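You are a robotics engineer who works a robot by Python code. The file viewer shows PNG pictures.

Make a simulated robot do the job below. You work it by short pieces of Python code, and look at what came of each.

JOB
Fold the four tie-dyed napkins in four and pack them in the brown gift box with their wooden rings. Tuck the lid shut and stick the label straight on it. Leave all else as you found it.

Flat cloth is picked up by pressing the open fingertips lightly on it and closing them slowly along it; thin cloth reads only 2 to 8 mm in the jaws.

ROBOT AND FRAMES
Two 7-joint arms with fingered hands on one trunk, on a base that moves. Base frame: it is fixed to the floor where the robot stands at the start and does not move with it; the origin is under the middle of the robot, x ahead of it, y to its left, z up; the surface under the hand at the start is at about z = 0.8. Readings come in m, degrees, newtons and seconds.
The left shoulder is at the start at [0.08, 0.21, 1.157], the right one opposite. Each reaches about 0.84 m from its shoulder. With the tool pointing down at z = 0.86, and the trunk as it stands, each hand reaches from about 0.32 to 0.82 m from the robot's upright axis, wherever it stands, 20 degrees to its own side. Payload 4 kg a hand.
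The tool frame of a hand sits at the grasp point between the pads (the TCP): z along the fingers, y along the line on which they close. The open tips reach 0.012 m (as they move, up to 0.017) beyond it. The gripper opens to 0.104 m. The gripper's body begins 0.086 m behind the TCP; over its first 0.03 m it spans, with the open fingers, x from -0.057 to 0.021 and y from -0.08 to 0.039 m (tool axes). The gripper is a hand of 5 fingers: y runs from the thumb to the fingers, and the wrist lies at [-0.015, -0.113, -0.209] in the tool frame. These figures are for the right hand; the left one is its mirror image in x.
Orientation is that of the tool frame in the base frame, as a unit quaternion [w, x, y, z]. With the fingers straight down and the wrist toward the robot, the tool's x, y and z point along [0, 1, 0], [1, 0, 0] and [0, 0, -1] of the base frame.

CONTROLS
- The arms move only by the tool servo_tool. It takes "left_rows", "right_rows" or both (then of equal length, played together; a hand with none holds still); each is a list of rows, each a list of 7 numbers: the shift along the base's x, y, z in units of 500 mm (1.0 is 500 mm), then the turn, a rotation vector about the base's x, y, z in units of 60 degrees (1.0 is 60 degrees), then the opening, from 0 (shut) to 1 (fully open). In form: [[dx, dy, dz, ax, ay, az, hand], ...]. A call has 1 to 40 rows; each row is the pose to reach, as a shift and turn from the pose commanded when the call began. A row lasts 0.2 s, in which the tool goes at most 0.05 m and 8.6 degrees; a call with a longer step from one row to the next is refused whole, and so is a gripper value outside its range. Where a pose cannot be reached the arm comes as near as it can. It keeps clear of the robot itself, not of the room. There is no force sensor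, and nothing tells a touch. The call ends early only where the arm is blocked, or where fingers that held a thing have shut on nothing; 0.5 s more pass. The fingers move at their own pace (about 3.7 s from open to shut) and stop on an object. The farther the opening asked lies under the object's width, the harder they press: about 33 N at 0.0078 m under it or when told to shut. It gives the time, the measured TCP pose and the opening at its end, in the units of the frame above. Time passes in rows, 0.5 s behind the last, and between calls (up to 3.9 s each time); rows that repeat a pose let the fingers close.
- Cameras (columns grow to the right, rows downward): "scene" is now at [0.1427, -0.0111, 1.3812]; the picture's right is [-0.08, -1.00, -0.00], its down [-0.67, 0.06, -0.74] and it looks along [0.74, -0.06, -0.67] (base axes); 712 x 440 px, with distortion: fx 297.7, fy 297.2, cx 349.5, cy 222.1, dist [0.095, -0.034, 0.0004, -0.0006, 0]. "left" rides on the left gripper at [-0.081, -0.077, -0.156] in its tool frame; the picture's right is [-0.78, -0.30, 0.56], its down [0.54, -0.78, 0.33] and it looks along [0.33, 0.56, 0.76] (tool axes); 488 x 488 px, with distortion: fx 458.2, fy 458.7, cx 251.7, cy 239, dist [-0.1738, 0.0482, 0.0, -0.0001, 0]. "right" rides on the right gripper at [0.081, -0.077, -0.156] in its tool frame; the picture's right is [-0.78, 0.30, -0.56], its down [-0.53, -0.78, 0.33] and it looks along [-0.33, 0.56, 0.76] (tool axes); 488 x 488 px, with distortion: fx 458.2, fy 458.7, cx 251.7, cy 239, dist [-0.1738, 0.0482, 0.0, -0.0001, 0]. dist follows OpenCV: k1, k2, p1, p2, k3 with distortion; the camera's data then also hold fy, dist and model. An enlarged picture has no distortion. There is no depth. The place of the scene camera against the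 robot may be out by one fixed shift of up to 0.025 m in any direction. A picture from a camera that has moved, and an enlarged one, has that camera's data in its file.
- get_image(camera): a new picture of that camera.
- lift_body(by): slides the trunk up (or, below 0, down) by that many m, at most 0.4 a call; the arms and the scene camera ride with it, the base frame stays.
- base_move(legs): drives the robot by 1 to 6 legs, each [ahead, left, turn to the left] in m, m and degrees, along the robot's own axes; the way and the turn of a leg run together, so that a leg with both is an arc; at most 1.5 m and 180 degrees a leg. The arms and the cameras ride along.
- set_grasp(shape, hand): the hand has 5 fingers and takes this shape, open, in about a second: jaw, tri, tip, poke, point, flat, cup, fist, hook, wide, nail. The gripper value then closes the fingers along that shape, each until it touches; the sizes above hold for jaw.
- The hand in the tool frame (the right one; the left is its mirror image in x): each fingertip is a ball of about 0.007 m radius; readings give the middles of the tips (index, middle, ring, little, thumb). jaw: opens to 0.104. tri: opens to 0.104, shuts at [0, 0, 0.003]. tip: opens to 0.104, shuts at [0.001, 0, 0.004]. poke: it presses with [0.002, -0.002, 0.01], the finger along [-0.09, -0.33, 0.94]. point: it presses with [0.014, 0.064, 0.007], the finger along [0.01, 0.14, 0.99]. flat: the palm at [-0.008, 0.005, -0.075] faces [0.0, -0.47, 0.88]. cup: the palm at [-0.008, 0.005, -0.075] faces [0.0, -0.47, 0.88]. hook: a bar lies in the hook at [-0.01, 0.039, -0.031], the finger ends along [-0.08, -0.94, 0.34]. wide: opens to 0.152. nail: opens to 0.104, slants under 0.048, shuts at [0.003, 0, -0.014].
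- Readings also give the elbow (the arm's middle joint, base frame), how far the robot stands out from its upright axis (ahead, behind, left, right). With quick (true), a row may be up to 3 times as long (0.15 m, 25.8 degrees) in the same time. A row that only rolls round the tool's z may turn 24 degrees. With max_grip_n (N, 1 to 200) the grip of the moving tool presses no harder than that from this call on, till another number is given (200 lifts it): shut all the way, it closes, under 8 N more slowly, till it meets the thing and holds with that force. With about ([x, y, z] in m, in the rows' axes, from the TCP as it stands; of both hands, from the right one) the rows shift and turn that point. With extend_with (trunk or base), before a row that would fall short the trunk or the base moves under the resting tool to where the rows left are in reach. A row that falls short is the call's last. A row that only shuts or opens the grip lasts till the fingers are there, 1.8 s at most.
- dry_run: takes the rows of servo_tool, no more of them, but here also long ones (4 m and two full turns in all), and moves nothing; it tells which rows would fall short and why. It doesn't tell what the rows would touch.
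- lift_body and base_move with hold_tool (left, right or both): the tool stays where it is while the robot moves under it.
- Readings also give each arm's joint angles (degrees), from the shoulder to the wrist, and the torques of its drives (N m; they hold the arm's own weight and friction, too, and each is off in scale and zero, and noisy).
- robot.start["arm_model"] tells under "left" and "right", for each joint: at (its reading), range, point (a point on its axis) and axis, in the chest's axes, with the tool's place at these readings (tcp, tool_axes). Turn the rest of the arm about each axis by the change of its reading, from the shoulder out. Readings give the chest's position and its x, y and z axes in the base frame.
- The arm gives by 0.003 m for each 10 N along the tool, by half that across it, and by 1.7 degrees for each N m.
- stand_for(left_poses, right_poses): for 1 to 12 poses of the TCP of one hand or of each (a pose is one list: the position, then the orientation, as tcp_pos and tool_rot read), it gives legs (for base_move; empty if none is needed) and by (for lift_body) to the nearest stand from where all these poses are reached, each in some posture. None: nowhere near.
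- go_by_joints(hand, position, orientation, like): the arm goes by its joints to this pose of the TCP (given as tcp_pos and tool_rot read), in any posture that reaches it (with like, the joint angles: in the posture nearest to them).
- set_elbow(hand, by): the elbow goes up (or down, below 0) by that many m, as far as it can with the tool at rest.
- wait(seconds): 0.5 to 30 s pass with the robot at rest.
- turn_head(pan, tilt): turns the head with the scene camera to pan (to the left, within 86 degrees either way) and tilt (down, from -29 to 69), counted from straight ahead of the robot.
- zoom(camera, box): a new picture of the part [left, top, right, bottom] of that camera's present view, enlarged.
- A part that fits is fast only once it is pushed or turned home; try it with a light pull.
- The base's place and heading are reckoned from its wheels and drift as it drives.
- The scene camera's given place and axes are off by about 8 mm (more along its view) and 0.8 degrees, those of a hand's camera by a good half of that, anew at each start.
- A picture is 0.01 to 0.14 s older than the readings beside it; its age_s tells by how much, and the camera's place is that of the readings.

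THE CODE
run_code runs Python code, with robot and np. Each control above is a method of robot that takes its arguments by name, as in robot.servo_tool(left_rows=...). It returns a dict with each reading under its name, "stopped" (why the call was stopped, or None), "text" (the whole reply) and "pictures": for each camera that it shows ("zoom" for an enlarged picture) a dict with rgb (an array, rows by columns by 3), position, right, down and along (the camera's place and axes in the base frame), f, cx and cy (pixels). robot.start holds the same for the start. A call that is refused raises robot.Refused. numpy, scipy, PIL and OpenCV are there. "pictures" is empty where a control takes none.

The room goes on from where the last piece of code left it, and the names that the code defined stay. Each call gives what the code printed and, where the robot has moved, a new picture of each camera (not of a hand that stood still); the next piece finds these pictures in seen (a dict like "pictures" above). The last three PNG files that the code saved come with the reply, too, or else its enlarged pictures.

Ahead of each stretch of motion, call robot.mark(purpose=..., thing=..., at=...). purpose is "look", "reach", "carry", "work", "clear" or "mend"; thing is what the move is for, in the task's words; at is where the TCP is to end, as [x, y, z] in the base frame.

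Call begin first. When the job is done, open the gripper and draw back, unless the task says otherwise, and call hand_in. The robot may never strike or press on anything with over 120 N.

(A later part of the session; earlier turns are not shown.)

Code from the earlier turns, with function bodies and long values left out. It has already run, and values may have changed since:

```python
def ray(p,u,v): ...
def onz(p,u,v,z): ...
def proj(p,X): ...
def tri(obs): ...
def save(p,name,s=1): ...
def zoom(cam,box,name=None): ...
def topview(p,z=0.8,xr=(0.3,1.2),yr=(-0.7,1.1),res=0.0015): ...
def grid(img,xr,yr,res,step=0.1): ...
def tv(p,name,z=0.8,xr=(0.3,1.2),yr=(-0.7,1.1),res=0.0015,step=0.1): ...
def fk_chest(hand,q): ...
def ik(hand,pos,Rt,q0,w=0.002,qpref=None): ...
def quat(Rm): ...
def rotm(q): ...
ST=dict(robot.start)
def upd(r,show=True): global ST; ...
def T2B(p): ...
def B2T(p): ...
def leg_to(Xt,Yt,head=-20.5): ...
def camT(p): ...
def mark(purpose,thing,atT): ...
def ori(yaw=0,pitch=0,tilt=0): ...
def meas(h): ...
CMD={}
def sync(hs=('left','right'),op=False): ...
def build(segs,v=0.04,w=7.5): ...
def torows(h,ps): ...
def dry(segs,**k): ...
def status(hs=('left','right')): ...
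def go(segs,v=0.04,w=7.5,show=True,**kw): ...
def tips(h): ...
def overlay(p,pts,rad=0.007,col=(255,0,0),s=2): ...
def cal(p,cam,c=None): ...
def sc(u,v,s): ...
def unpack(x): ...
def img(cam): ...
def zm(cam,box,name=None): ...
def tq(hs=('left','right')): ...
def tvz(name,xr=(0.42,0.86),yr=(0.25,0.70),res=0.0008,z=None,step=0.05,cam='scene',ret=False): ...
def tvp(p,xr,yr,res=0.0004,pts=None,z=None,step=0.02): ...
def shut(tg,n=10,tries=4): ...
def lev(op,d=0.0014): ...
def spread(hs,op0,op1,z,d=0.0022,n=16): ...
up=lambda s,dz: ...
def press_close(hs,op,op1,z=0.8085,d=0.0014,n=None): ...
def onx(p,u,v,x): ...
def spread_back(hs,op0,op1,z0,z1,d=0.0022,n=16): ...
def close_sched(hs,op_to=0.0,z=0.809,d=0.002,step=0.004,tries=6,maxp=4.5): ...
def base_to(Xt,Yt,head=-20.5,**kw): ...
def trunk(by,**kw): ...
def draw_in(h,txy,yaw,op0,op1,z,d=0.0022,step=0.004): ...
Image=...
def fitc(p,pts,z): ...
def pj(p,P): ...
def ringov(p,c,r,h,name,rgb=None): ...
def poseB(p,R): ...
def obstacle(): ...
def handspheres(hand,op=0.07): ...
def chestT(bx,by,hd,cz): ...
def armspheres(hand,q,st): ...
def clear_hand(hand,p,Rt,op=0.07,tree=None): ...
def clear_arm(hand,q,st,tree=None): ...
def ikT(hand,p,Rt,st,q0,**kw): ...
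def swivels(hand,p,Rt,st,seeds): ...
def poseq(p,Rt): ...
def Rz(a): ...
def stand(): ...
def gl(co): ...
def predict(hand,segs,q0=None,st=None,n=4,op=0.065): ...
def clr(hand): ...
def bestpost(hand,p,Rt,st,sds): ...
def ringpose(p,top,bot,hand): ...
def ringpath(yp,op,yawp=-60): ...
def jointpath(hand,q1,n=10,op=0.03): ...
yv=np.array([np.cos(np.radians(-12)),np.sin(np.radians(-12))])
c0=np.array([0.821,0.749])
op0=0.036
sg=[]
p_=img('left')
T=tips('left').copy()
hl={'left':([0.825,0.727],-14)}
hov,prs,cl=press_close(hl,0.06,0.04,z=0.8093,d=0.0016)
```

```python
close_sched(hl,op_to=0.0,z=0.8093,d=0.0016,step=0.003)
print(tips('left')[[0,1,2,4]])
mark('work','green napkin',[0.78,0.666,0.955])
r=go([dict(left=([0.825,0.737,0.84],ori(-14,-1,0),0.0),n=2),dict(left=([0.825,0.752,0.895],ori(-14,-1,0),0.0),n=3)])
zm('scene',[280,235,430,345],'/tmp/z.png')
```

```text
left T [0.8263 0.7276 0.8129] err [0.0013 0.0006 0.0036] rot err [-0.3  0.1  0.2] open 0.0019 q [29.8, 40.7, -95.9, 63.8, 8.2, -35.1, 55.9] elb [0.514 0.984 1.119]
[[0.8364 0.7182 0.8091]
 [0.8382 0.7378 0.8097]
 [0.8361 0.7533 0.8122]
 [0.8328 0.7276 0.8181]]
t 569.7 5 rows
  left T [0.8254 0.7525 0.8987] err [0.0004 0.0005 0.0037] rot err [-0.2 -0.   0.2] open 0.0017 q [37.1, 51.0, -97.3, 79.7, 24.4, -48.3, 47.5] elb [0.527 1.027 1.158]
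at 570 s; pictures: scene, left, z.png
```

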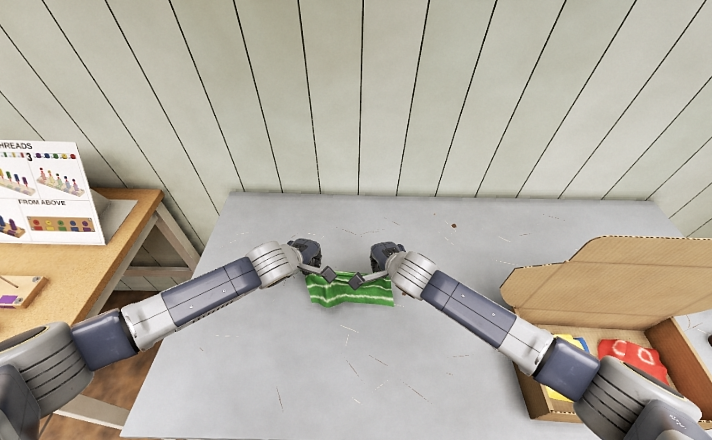

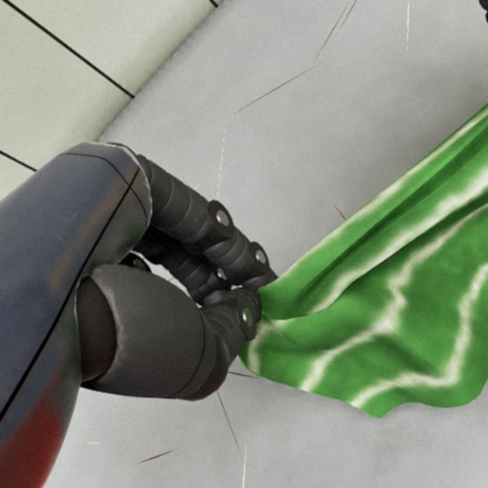

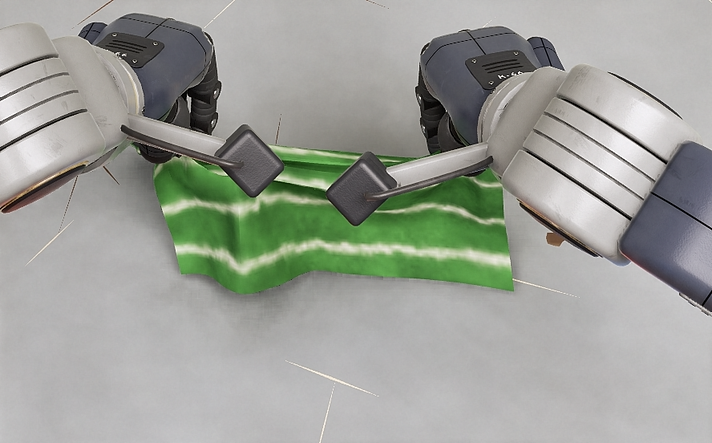

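```python
RL=ori(-14,-1,0); RR=ori(14,-1,0)
def both(x,z,yl=0.752,yr=0.578,op=0.0,**kw): return dict(left=([x,yl,z],RL,op),right=([x,yr,z],RR,op),**kw)
sg=[both(0.81,0.955,v=0.03),both(0.72,0.965,v=0.03)]
predict('right',sg,n=2)
d=dry(sg)
if 'every row' in d['text']:
    r=go(sg)
    ps=zm('scene',[275,255,435,345],'/tmp/z.png')
```

```text
[0.81  0.578 0.955] hand 0.171 arm 0.121 err 0.0 [ 41.  47. -90.  91.  22. -62.  44.]
[0.72  0.578 0.965] hand 0.174 arm 0.152 err 0.0 [  55.   42. -104.  110.   13.  -70.   50.]
7 rows: every row is in reach
left fingertips at the last pose, as now bent (base frame): [[0.945, 0.439, 0.963], [0.954, 0.457, 0.964], [0.958, 0.474, 0.967], [0.968, 0.485, 0.98], [0.946, 0.45, 0.972]]
right fingertips at the last pose, as now bent (base frame): [[0.889, 0.295, 0.961], [0.884, 0.277, 0.962], [0.879, 0.262, 0.965], [0.879, 0.246, 0.977], [0.882, 0.289, 0.967]]
t 571.8 7 rows
  left T [0.7205 0.7527 0.9697] err [0.0005 0.0007 0.0047] rot err [-0.3 -0.1  0.3] open 0.0017 q [52.4, 51.0, -106.2, 109.9, 18.1, -66.0, 54.5] elb [0.48  1.067 1.161]
  right T [0.7194 0.5793 0.9663] err [-0.0006  0.0013  0.0013] rot err [-0.2 -0.4  0. ] open 0.0027 q [53.8, 41.4, -103.1, 110.1, 11.9, -70.7, 49.6] elb [0.472 0.273 1.123]
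at 572 s; pictures: scene, right, left, z.png
```

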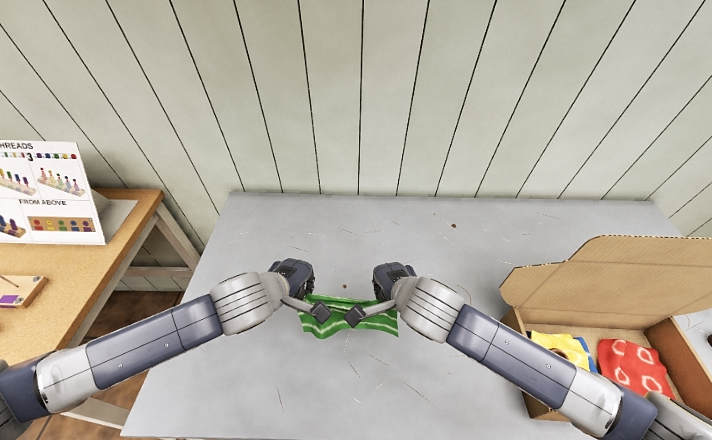

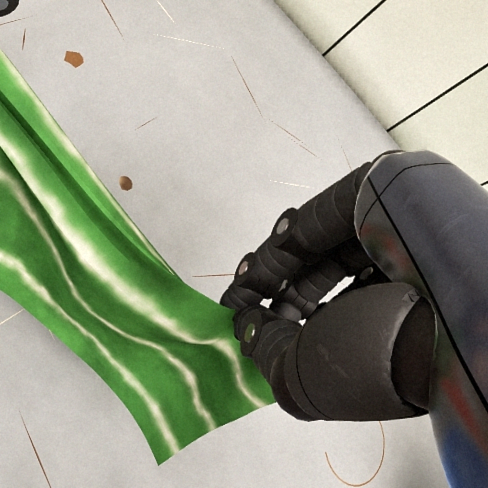

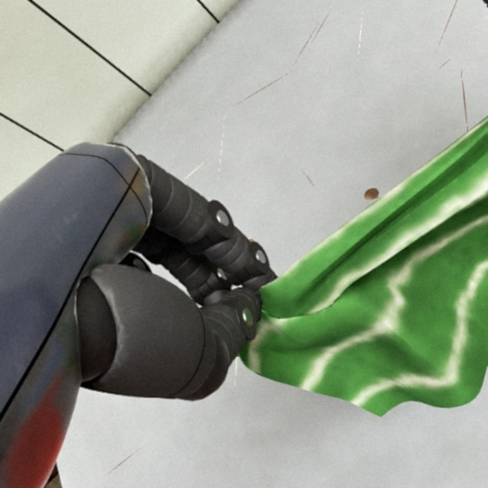

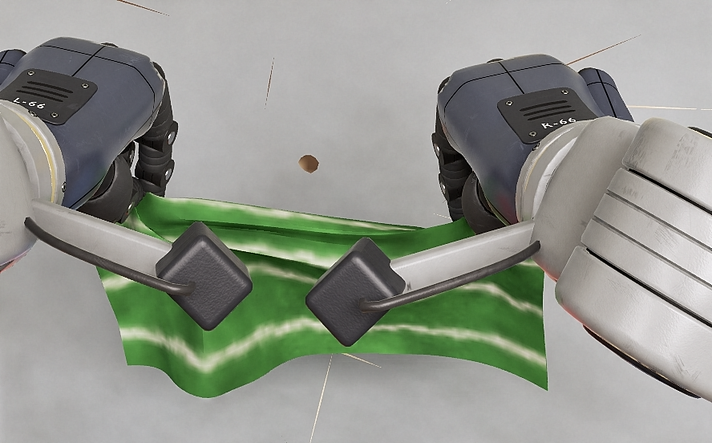

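```python
op_l,op_r=CMD['left'][2],CMD['right'][2]
sync()
print(CMD['left'][2],CMD['right'][2])
sg=[both(0.715,0.925,n=2),both(0.75,0.912,n=2),both(0.795,0.886,n=2),both(0.832,0.848,n=2),both(0.855,0.822,n=2),both(0.865,0.815,n=1)]
d=dry(sg)
if 'every row' in d['text']:
    r=go(sg)
    tvz('/tmp/t.png',xr=(0.66,0.98),yr=(0.48,0.86),res=0.0006,step=0.02)
```

```text
0.0 0.0
11 rows: every row is in reach
left fingertips at the last pose, as now bent (base frame): [[1.08, 0.388, 0.809], [1.089, 0.406, 0.81], [1.093, 0.423, 0.812], [1.103, 0.434, 0.825], [1.081, 0.398, 0.817]]
right fingertips at the last pose, as now bent (base frame): [[1.024, 0.243, 0.809], [1.02, 0.224, 0.81], [1.015, 0.21, 0.813], [1.015, 0.194, 0.825], [1.018, 0.237, 0.815]]
t 576.2 11 rows
  left T [0.8656 0.7517 0.8146] err [ 0.0006 -0.0003 -0.0004] rot err [-0.2  0.1 -0.3] open 0.0017 q [24.0, 48.8, -96.0, 53.8, 27.4, -31.1, 45.9] elb [0.552 0.98  1.15 ]
  right T [0.8655 0.5783 0.8132] err [ 0.0005  0.0003 -0.0018] rot err [0.2 0.5 0.2] open 0.0027 q [24.6, 44.2, -88.6, 54.8, 22.2, -34.6, 43.8] elb [0.548 0.344 1.13 ]
at 576 s; pictures: scene, right, left, t.png
```

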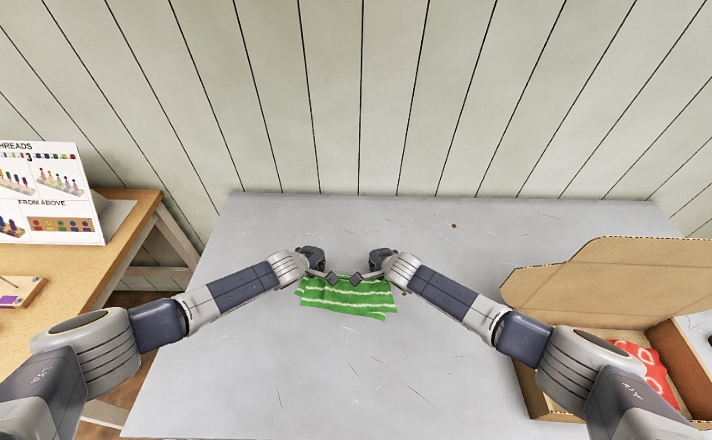

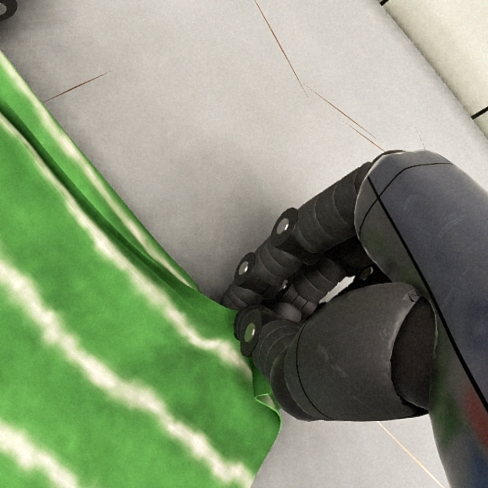

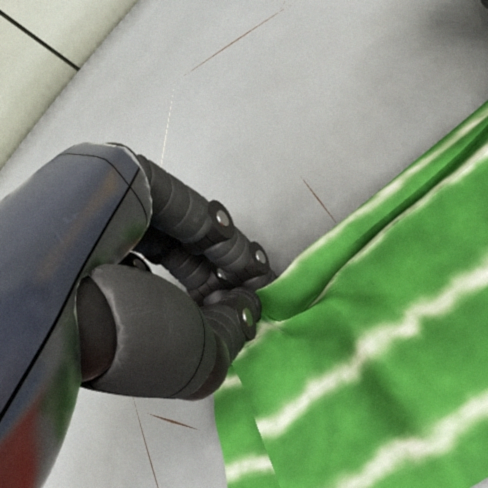

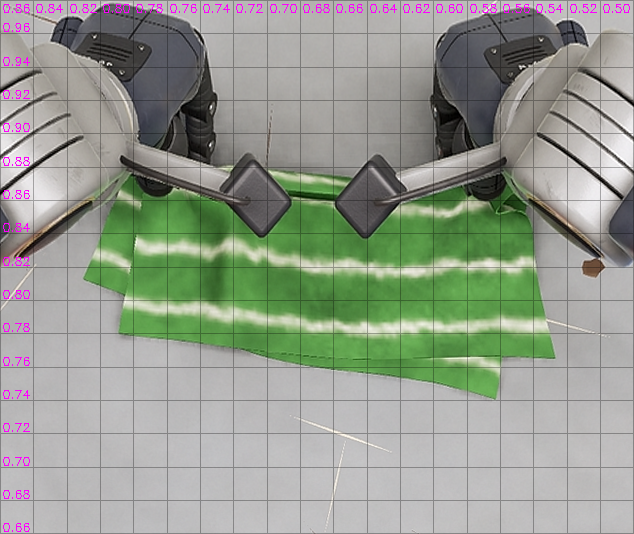

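```python
zm('left',[180,200,470,488],'/tmp/z.png')
zm('right',[60,200,350,488],'/tmp/z2.png')
zm('scene',[290,262,405,326],'/tmp/z3.png')
```

```text
at 576 s; pictures: z.png, z2.png, z3.png
```

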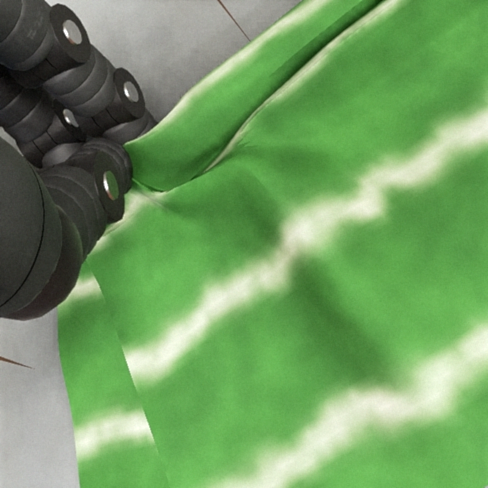

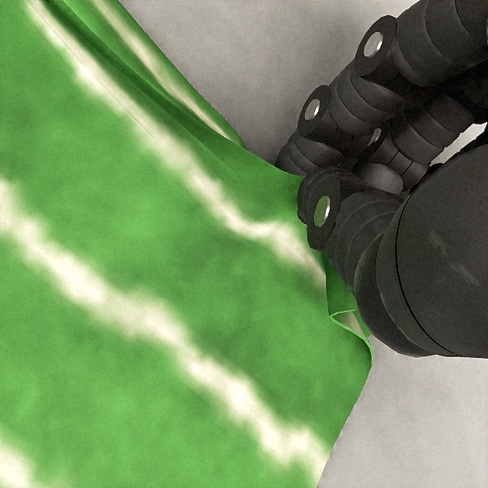

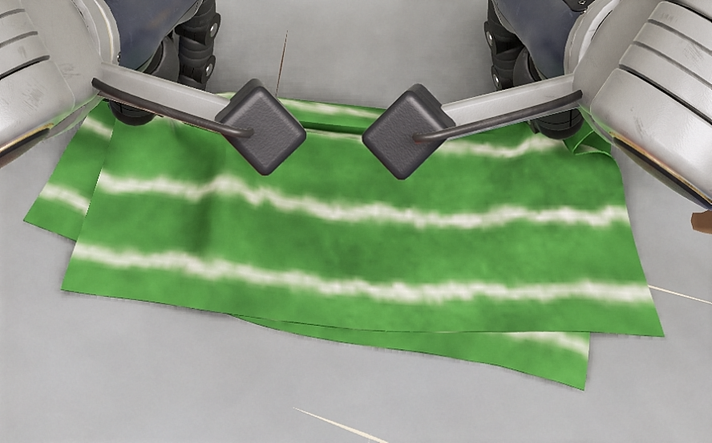

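```python
mark('clear','green napkin',[0.85,0.666,0.92])
sg=[both(0.863,0.817,op=0.02,n=1),both(0.858,0.82,op=0.045,n=1),dict(left=([0.85,0.77,0.87],RL,0.06),right=([0.85,0.565,0.87],RR,0.06),n=2),dict(left=([0.83,0.84,0.93],ori(-25,0,0),0.06),right=([0.82,0.51,0.93],ori(25,0,0),0.06))]
predict('right',sg[-1:],n=2)
r=go(sg); clr('right')
tvz('/tmp/t.png',xr=(0.68,0.94),yr=(0.48,0.86),res=0.0005,step=0.02)
zm('scene',[290,255,410,330],'/tmp/z3.png')
```

```text
[0.82 0.51 0.93] hand 0.091 arm 0.075 err 0.0 [  52.   57. -101.   86.   43.  -44.   24.]
t 578.1 7 rows
  left T [0.8308 0.8404 0.9284] err [ 0.0008  0.0004 -0.0016] rot err [ 0.1  0.2 -0.1] open 0.0604 q [49.1, 66.7, -107.2, 80.9, 55.1, -35.2, 21.1] elb [0.518 1.091 1.232]
  right T [0.8214 0.5093 0.928 ] err [ 0.0014 -0.0007 -0.002 ] rot err [-0.   0.3 -0. ] open 0.0608 q [51.6, 55.8, -98.8, 85.5, 42.7, -45.3, 22.5] elb [0.509 0.24  1.179]
right clear hand [0.09  0.116] arm [0.079 0.243]
at 579 s; pictures: scene, right, left, t.png, z3.png
```

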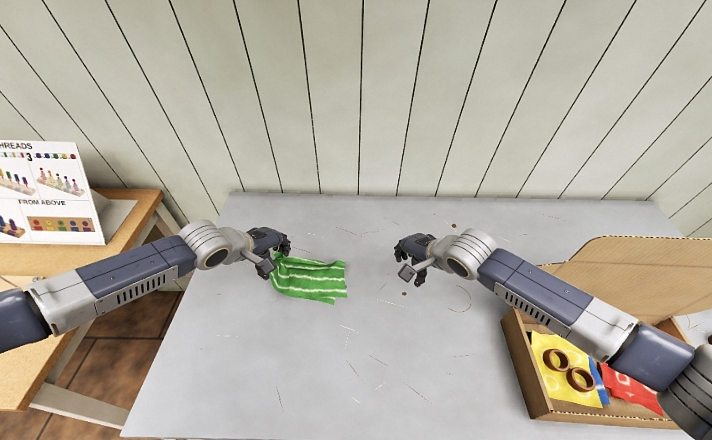

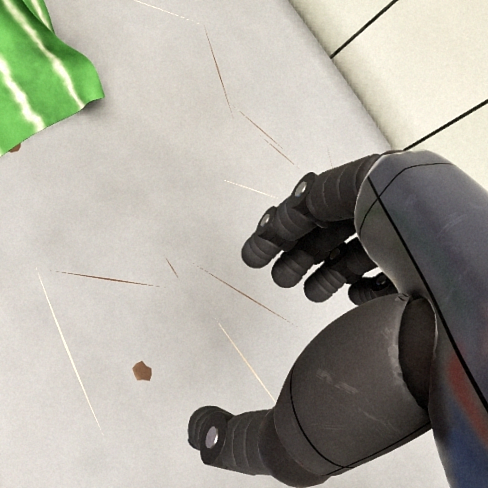

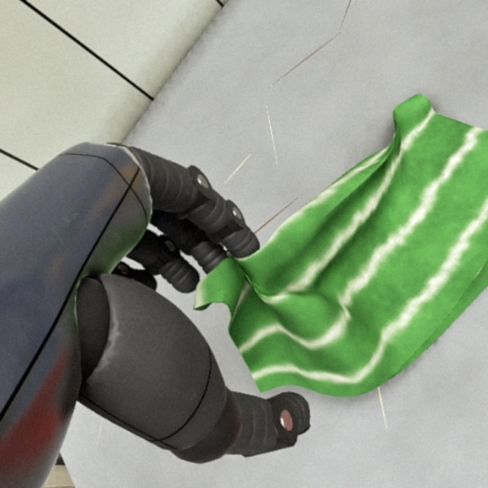

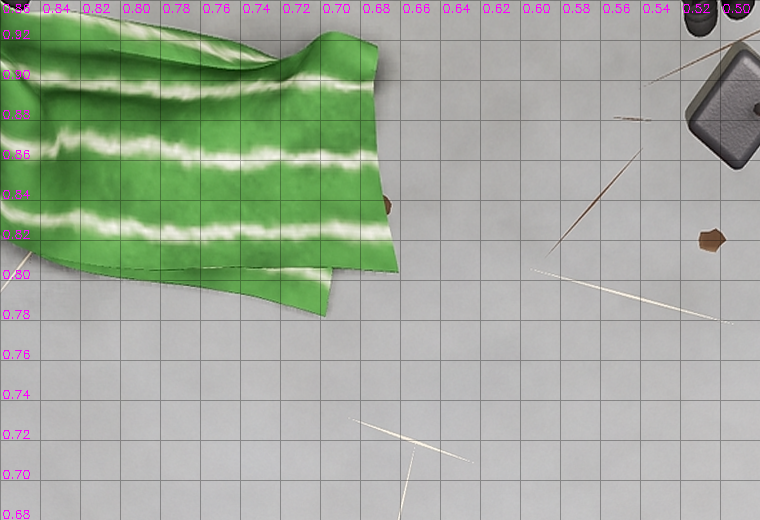

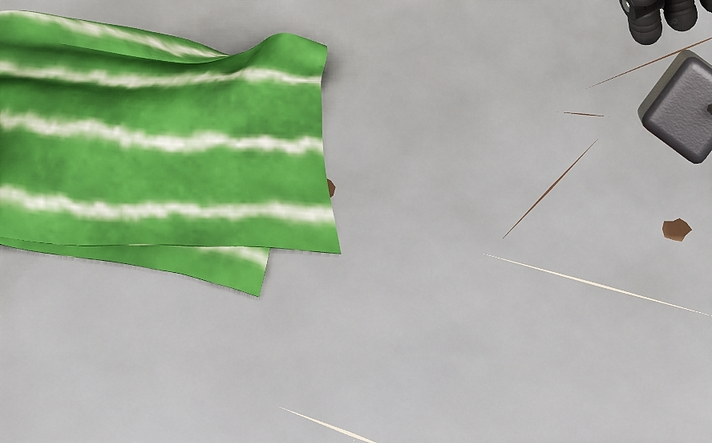

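```python
zm('left',[150,200,320,370],'/tmp/z.png')
zm('scene',[245,220,355,315],'/tmp/z3.png')
print(tips('left'), ST['left_fingertips'])
```

```text
[[0.8613 0.8187 0.9243]
 [0.869  0.8344 0.924 ]
 [0.8776 0.8496 0.927 ]
 [0.8843 0.863  0.9399]
 [0.7964 0.8566 0.9256]] [[-0.0067, 0.0368, 0.0039], [0.0108, 0.0371, 0.0042], [0.0282, 0.0385, 0.0012], [0.0432, 0.0388, -0.0117], [0.0001, -0.038, 0.003]]
at 579 s; pictures: z.png, z3.png
```

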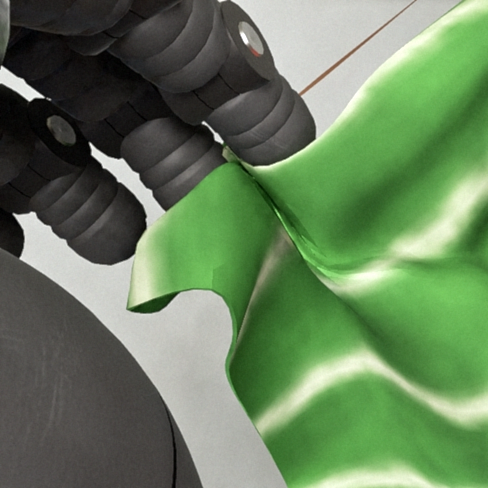

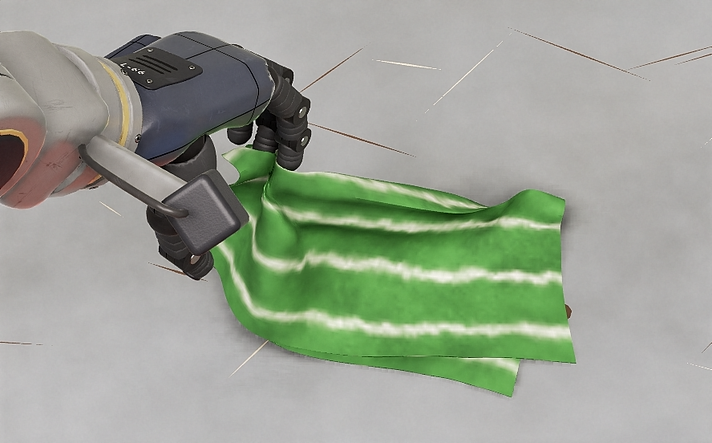

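```python
mark('mend','green napkin',[0.865,0.90,0.813])
yaw=-20; yv=np.array([np.cos(np.radians(yaw)),np.sin(np.radians(yaw))])
c=np.array([0.862,0.905]); op0=0.022
sg=[dict(left=([0.85,0.885,0.87],ori(-22,-4,0),0.035),n=3),dict(left=([c[0],c[1],0.83],ori(yaw,-12,0),op0),n=3),dict(left=([c[0],c[1],0.8125],ori(yaw,-12,0),op0),n=2)]
d=dry(sg)
if 'every row' in d['text']:
    r=go(sg); print(tips('left'))
    tvz('/tmp/t.png',xr=(0.72,0.98),yr=(0.62,1.0),res=0.0005,step=0.02)
```

```text
8 rows: every row is in reach
left fingertips at the last pose, as now bent (base frame): [[1.149, 0.517, 0.814], [1.16, 0.53, 0.814], [1.172, 0.543, 0.818], [1.18, 0.555, 0.831], [1.097, 0.57, 0.8]]
t 581.2 8 rows
  left T [0.8642 0.9059 0.8142] err [0.0022 0.0009 0.0017] rot err [ 0.2  0.1 -0.4] open 0.0236 q [46.3, 57.9, -121.4, 53.4, 69.8, 1.0, 7.1] elb [0.518 1.068 1.195]
[[0.8791 0.8934 0.8144]
 [0.8851 0.9101 0.8145]
 [0.8914 0.9267 0.8174]
 [0.8958 0.9388 0.8304]
 [0.8509 0.9106 0.8097]]
at 581 s; pictures: scene, left, t.png
```

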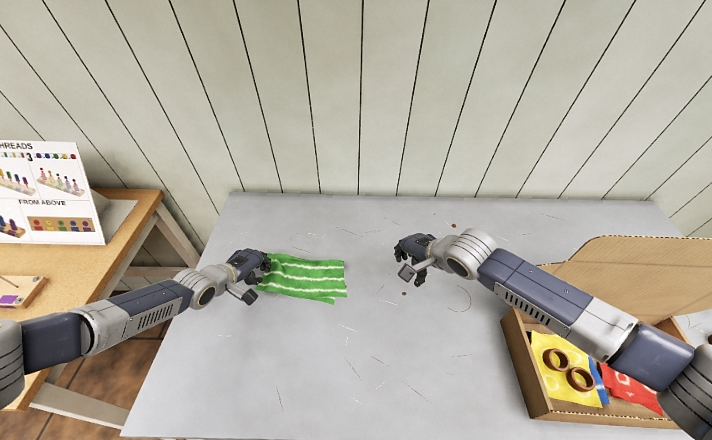

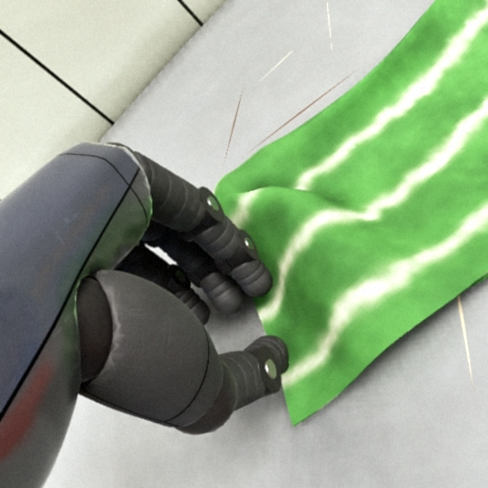

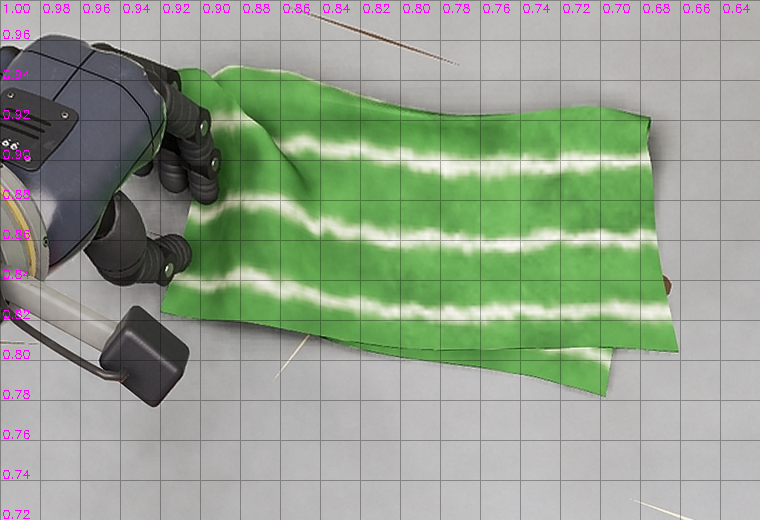

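```python
mark('mend','green napkin',[0.865,0.73,0.81])
Rr=ori(30,1.5,0)
sg=[dict(left=([0.862,0.908,0.85],ori(-20,-8,0),0.03),n=2),dict(left=([0.84,0.96,0.91],ori(-25,-2,0),0.05),right=([0.85,0.60,0.90],Rr,0.035))]
d=dry(sg+[dict(right=([0.86,0.725,0.84],Rr,0.035)),dict(right=([0.86,0.725,0.8095],Rr,0.035))])
r=go(sg)
tvz('/tmp/t.png',xr=(0.72,0.98),yr=(0.62,1.0),res=0.0005,step=0.02)
zm('left',[200,60,488,350],'/tmp/z.png')
```

```text
10 rows: every row is in reach
left fingertips at the last pose, as now bent (base frame): [[1.132, 0.588, 0.905], [1.144, 0.6, 0.906], [1.157, 0.611, 0.908], [1.169, 0.62, 0.921], [1.113, 0.616, 0.906]]
right fingertips at the last pose, as now bent (base frame): [[1.096, 0.389, 0.803], [1.099, 0.372, 0.803], [1.101, 0.356, 0.807], [1.107, 0.341, 0.818], [1.023, 0.37, 0.806]]
t 582.9 5 rows
  left T [0.8411 0.9608 0.9084] err [ 0.0011  0.0008 -0.0016] rot err [-0.1  0.1 -0.5] open 0.0488 q [58.1, 70.0, -112.7, 68.5, 92.2, -24.5, -20.3] elb [0.484 1.119 1.251]
  right T [0.8512 0.5997 0.8984] err [ 0.0012 -0.0003 -0.0016] rot err [-0.1  0.4  0.2] open 0.0333 q [29.8, 55.3, -93.4, 69.4, 44.3, -42.4, 23.3] elb [0.572 0.309 1.176]
at 583 s; pictures: scene, right, left, t.png, z.png
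```

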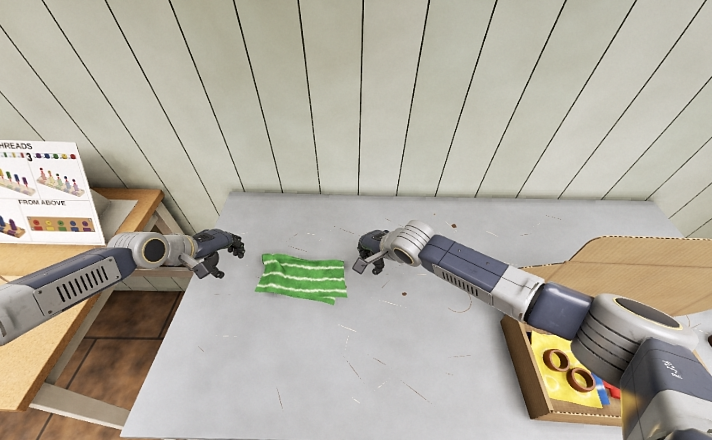

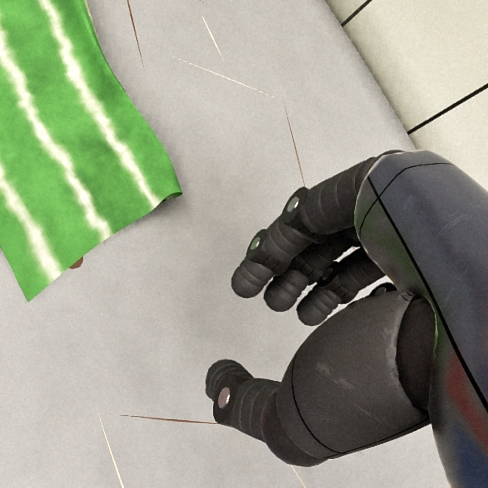

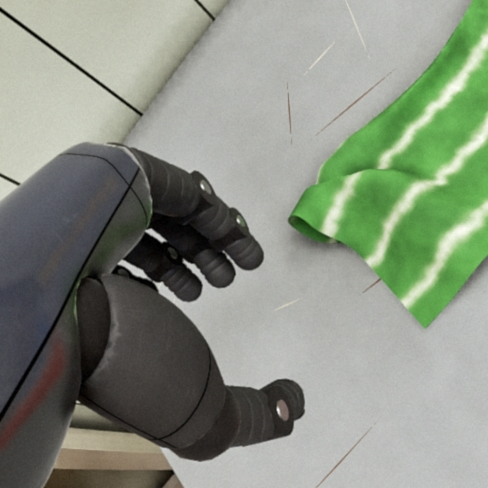

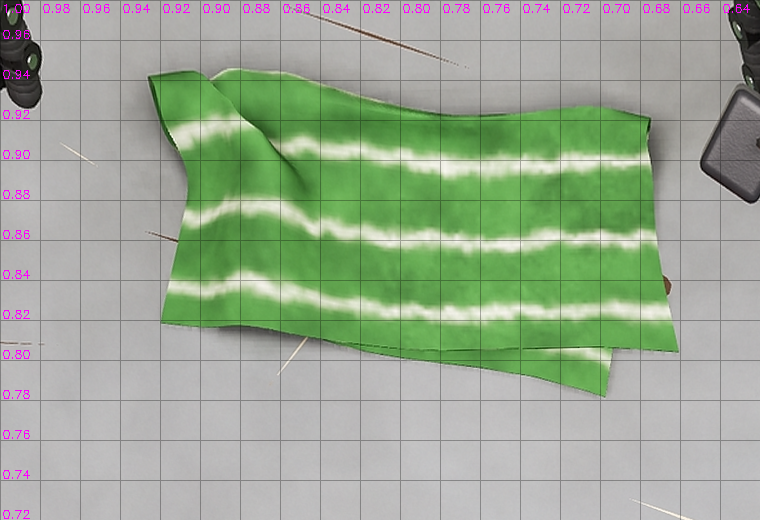

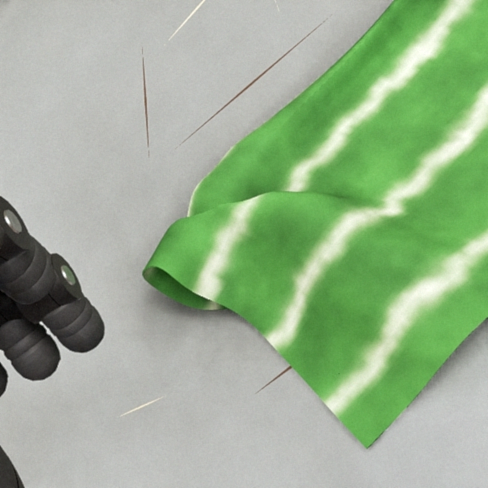

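```python
sg=[dict(right=([0.862,0.725,0.84],Rr,0.035)),dict(right=([0.862,0.725,0.811],Rr,0.035),n=3)]
r=go(sg); print(tips('right'))
r=go([dict(right=([0.858,0.70,0.811],Rr,0.035),n=2),dict(right=([0.835,0.57,0.811],Rr,0.035),v=0.015)]); clr('right')
tvz('/tmp/t.png',xr=(0.70,0.96),yr=(0.48,0.86),res=0.0005,step=0.02)
```

```text
t 584.8 7 rows
  right T [0.8652 0.726  0.8133] err [0.0032 0.001  0.0023] rot err [ 0.2 -0.1  0.2] open 0.0336 q [-5.7, 52.3, -85.2, 33.2, 45.0, -28.0, 29.1] elb [0.601 0.454 1.161]
[[0.8804 0.7417 0.8079]
 [0.8902 0.7277 0.8094]
 [0.9004 0.7153 0.8129]
 [0.9097 0.7024 0.8246]
 [0.8434 0.7138 0.8105]]
t 587.5 11 rows
  right T [0.8376 0.5726 0.8135] err [0.0026 0.0026 0.0025] rot err [ 0.4 -0.3  0.2] open 0.035 q [31.8, 47.5, -97.4, 58.7, 43.2, -29.0, 17.2] elb [0.546 0.315 1.145]
right clear hand [0.132 0.001] arm [0.076 0.129]
at 587 s; pictures: scene, right, t.png
```

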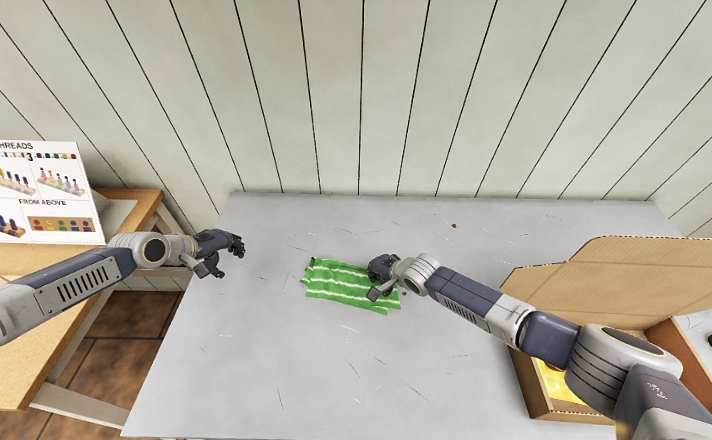

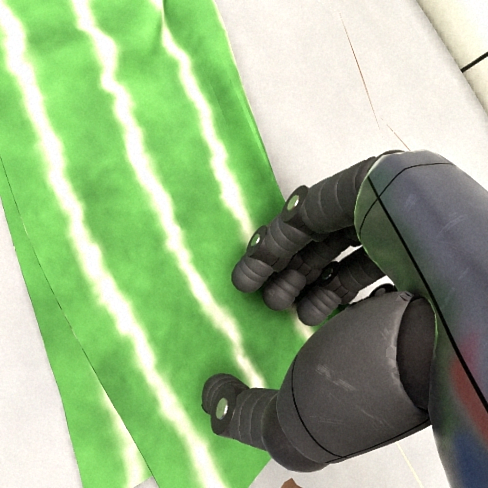

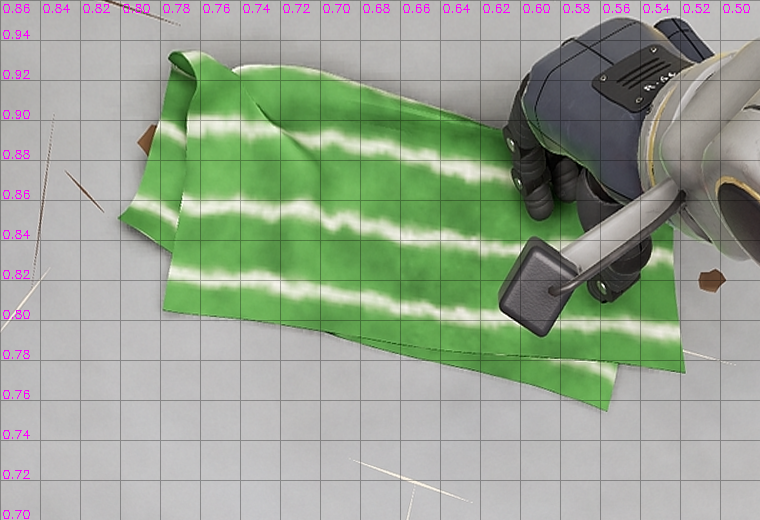

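```python
def tcp_for(hand,tip_i,xyz,Rt,op):
    # TCP so that a given fingertip centre (0 index,1 middle,4 thumb) stands at xyz
    sx=1 if hand=='right' else -1
    loc={0:[0.006*sx,op/2+0.007,0.004],1:[-0.011*sx,op/2+0.007,0.0042],4:[0,-op/2-0.008,0.003]}[tip_i]
    return np.array(xyz)-Rt@np.array(loc)
sync()
Rr=ori(-4,-1.2,0); opr=0.038
pr_=tcp_for('right',4,[0.784,0.5245,0.82],Rr,opr)
Rl=ori(-20,-14,0); opl=0.03
pl_=tcp_for('left',4,[0.853,0.793,0.825],Rl,opl)
print(pr_,pl_)
mark('mend','green napkin',list(pl_))
sg=[dict(right=(meas('right')[0]+[0,0,0.025],CMD['right'][1],0.036),n=2),dict(right=(pr_+[0,0,0.008],Rr,opr),left=(pl_,Rl,opl))]
predict('right',sg[1:],n=2)
d=dry(sg)
if 'every row' in d['text']:
    r=go(sg)
    for h,xr,yr in (('right',(0.73,0.93),(0.48,0.66)),('left',(0.77,0.96),(0.68,0.85))):
        p_=img(h); T=tips(h).copy(); print(T[[0,1,4]])
        Image.fromarray(tvp(p_,xr,yr,res=0.0003,z=0.803,pts=T)).save(f'/tmp/t_{h}.png')
    tvz('/tmp/t.png',xr=(0.70,0.96),yr=(0.48,0.86),res=0.0005,step=0.02)
```

```text
[0.8109 0.5226 0.8236] [0.8733 0.7856 0.8335]
[0.811 0.523 0.832] hand 0.135 arm 0.106 err 0.0 [ 45.  30. -88.  75.  -1. -51.  55.]
7 rows: every row is in reach
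left fingertips at the last pose, as now bent (base frame): [[1.114, 0.404, 0.837], [1.125, 0.417, 0.837], [1.136, 0.43, 0.84], [1.145, 0.442, 0.853], [1.069, 0.449, 0.823]]
right fingertips at the last pose, as now bent (base frame): [[0.964, 0.198, 0.824], [0.959, 0.183, 0.824], [0.952, 0.168, 0.828], [0.947, 0.153, 0.84], [0.917, 0.213, 0.824]]
t 589.5 7 rows
  left T [0.8738 0.7853 0.8334] err [ 0.0005 -0.0003 -0.0001] rot err [0.1 0.1 0.3] open 0.0274 q [39.3, 38.6, -88.8, 60.0, 19.5, -18.6, 27.6] elb [0.484 1.002 1.111]
  right T [0.8098 0.5194 0.8281] err [-0.0011 -0.0032 -0.0035] rot err [ 0.2  0.7 -0.1] open 0.0369 q [45.0, 32.3, -90.8, 74.3, 1.5, -51.3, 57.3] elb [0.467 0.32  1.092]
[[0.8353 0.5242 0.8241]
 [0.8343 0.507  0.8244]
 [0.784  0.521  0.8252]]
[[0.8933 0.772  0.8349]
 [0.8994 0.7882 0.8352]
 [0.8542 0.7918 0.8252]]
at 590 s; pictures: scene, right, left, t_right.png, t_left.png, t.png
```

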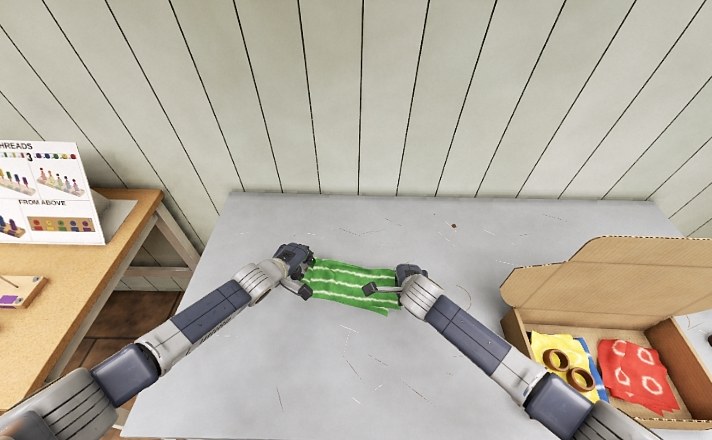

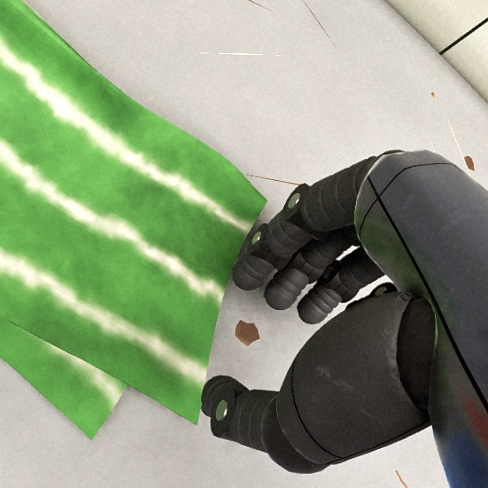

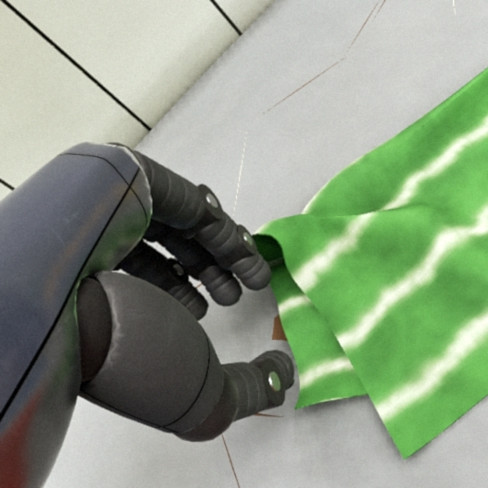

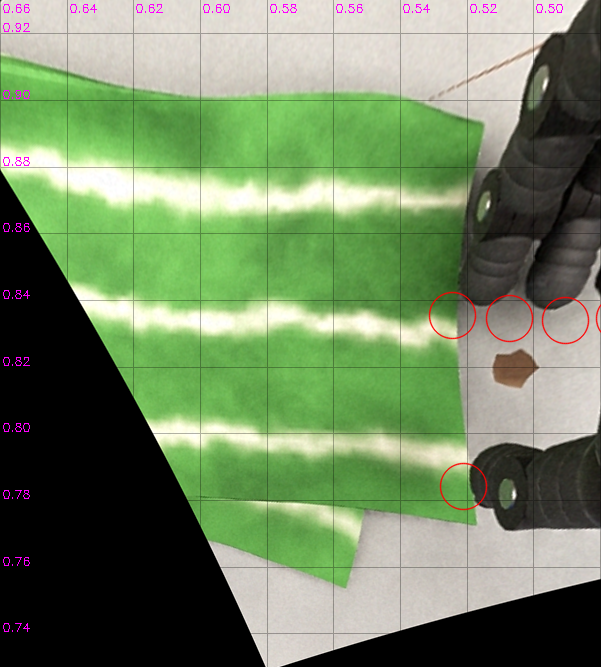

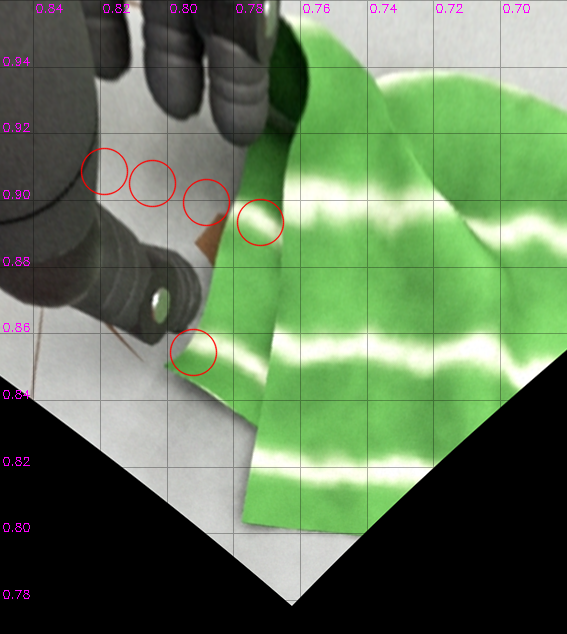

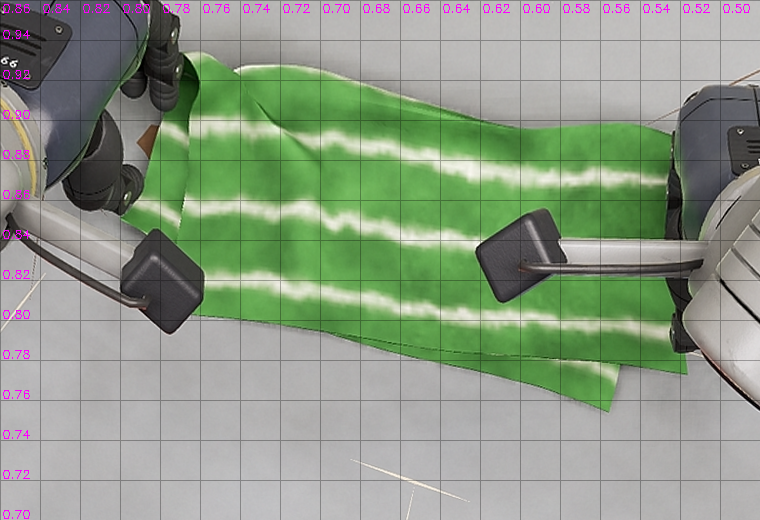

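```python
sync()
pr0=meas('right')[0]; pl0=meas('left')[0]
pr1=np.array([pr0[0],pr0[1]+0.005,0.8095]); pl1=pl0+np.array([-0.002,-0.005,0.8063-0.8252])
r=go([dict(right=(pr1+[0,0,0.008],Rr,0.037),left=(pl1+[0,0,0.008],Rl,0.028),n=1),dict(right=(pr1,Rr,0.037),left=(pl1,Rl,0.028),n=2)])
print(tips('left')[[0,4]],tips('right')[[0,4]])
r=go([dict(left=(pl1+[-0.022,-0.001,0],Rl,0.028),n=3),dict(left=(pl1+[-0.044,-0.003,0],Rl,0.028),n=3)])
tvz('/tmp/t.png',xr=(0.70,0.96),yr=(0.48,0.86),res=0.0005,step=0.02)
```

```text
t 590.7 3 rows
  left T [0.8713 0.7799 0.817 ] err [-0.0005 -0.0004  0.0025] rot err [-0.   0.1 -0.2] open 0.0272 q [36.7, 37.4, -87.6, 55.9, 18.6, -15.4, 27.7] elb [0.486 0.992 1.107]
  right T [0.8093 0.5249 0.8125] err [-0.0005  0.0005  0.003 ] rot err [ 0.2  0.2 -0.1] open 0.0378 q [42.6, 31.0, -89.8, 70.6, -0.9, -48.6, 59.3] elb [0.468 0.329 1.089]
[[0.8886 0.7668 0.8191]
 [0.8526 0.7864 0.8086]] [[0.8359 0.5298 0.8089]
 [0.7834 0.5252 0.8095]]
t 592.4 6 rows
  left T [0.8284 0.7768 0.8176] err [ 0.0006 -0.0005  0.0031] rot err [-0.2 -0.  -0.2] open 0.0274 q [49.0, 29.9, -91.5, 66.3, 12.2, -19.1, 24.4] elb [0.436 0.993 1.086]
at 592 s; pictures: scene, right, left, t.png
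```

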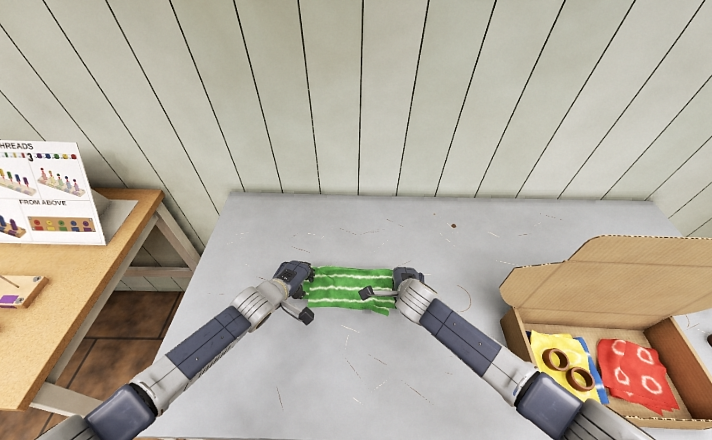

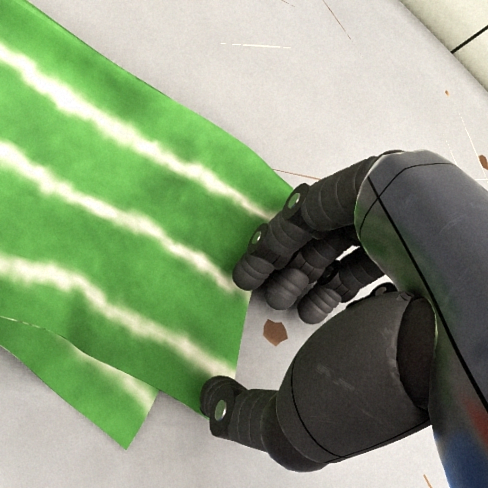

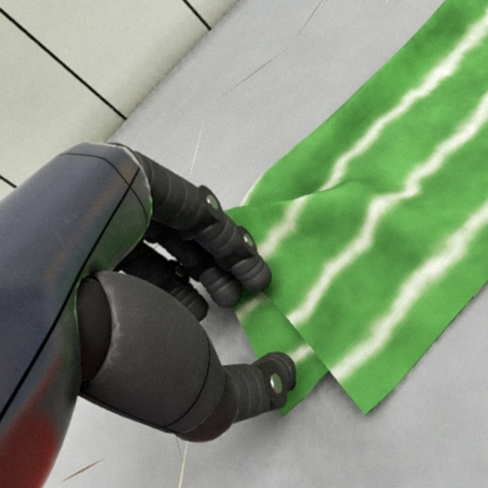

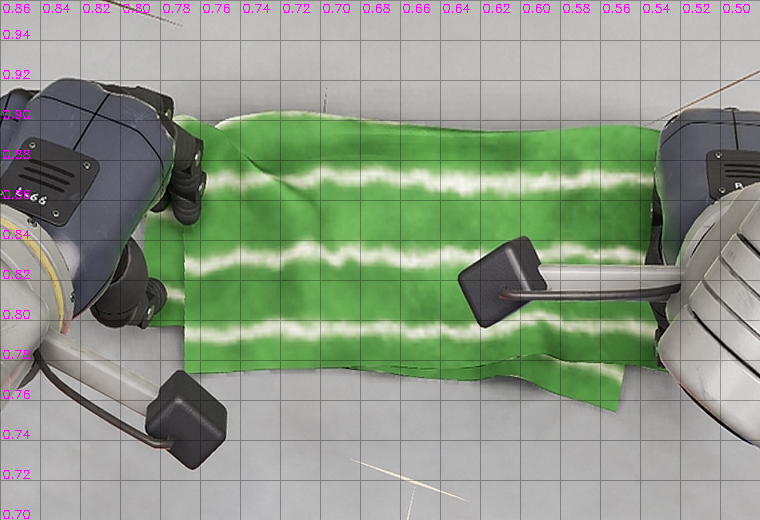

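```python
Rr2=ori(10,-14,0)
pr2=tcp_for('right',4,[0.762,0.561,0.8063],Rr2,0.028); pl2=tcp_for('left',4,[0.7805,0.761,0.8063],Rl,0.028)
print(pr2,pl2)
sg=[dict(right=(CMD['right'][0]+[0,0,0.018],Rr,0.035),left=(CMD['left'][0]+[0,0,0.016],Rl,0.028),n=1),dict(right=(pr2+[0,0,0.016],Rr2,0.028),left=(pl2+[0,0,0.016],Rl,0.028),n=3)]
r=go(sg)
for h,xr,yr in (('right',(0.73,0.86),(0.49,0.66)),('left',(0.74,0.87),(0.66,0.83))):
    p_=img(h); T=tips(h).copy(); print(T[[0,1,4]])
    Image.fromarray(tvp(p_,xr,yr,res=0.0003,z=0.803,pts=T)).save(f'/tmp/t_{h}.png')
```

```text
[0.7823 0.5646 0.8145] [0.7999 0.7539 0.8145]
t 593.8 4 rows
  left T [0.8002 0.7531 0.8306] err [ 0.0003 -0.0008  0.0001] rot err [-0.   0.1 -0.2] open 0.0268 q [56.2, 23.9, -94.7, 74.9, 5.5, -25.1, 24.0] elb [0.405 0.98  1.071]
  right T [0.7821 0.5648 0.8305] err [-0.0002  0.0002 -0.    ] rot err [-0.1 -0.1 -0.1] open 0.0256 q [62.2, 24.8, -108.5, 80.2, -20.6, -35.7, 60.4] elb [0.412 0.321 1.075]
[[0.8024 0.5743 0.8314]
 [0.8048 0.557  0.8315]
 [0.7629 0.5611 0.8224]]
[[0.8174 0.74   0.8327]
 [0.8248 0.7549 0.8326]
 [0.7806 0.7599 0.8223]]
at 594 s; pictures: scene, right, left, t_right.png, t_left.png
```

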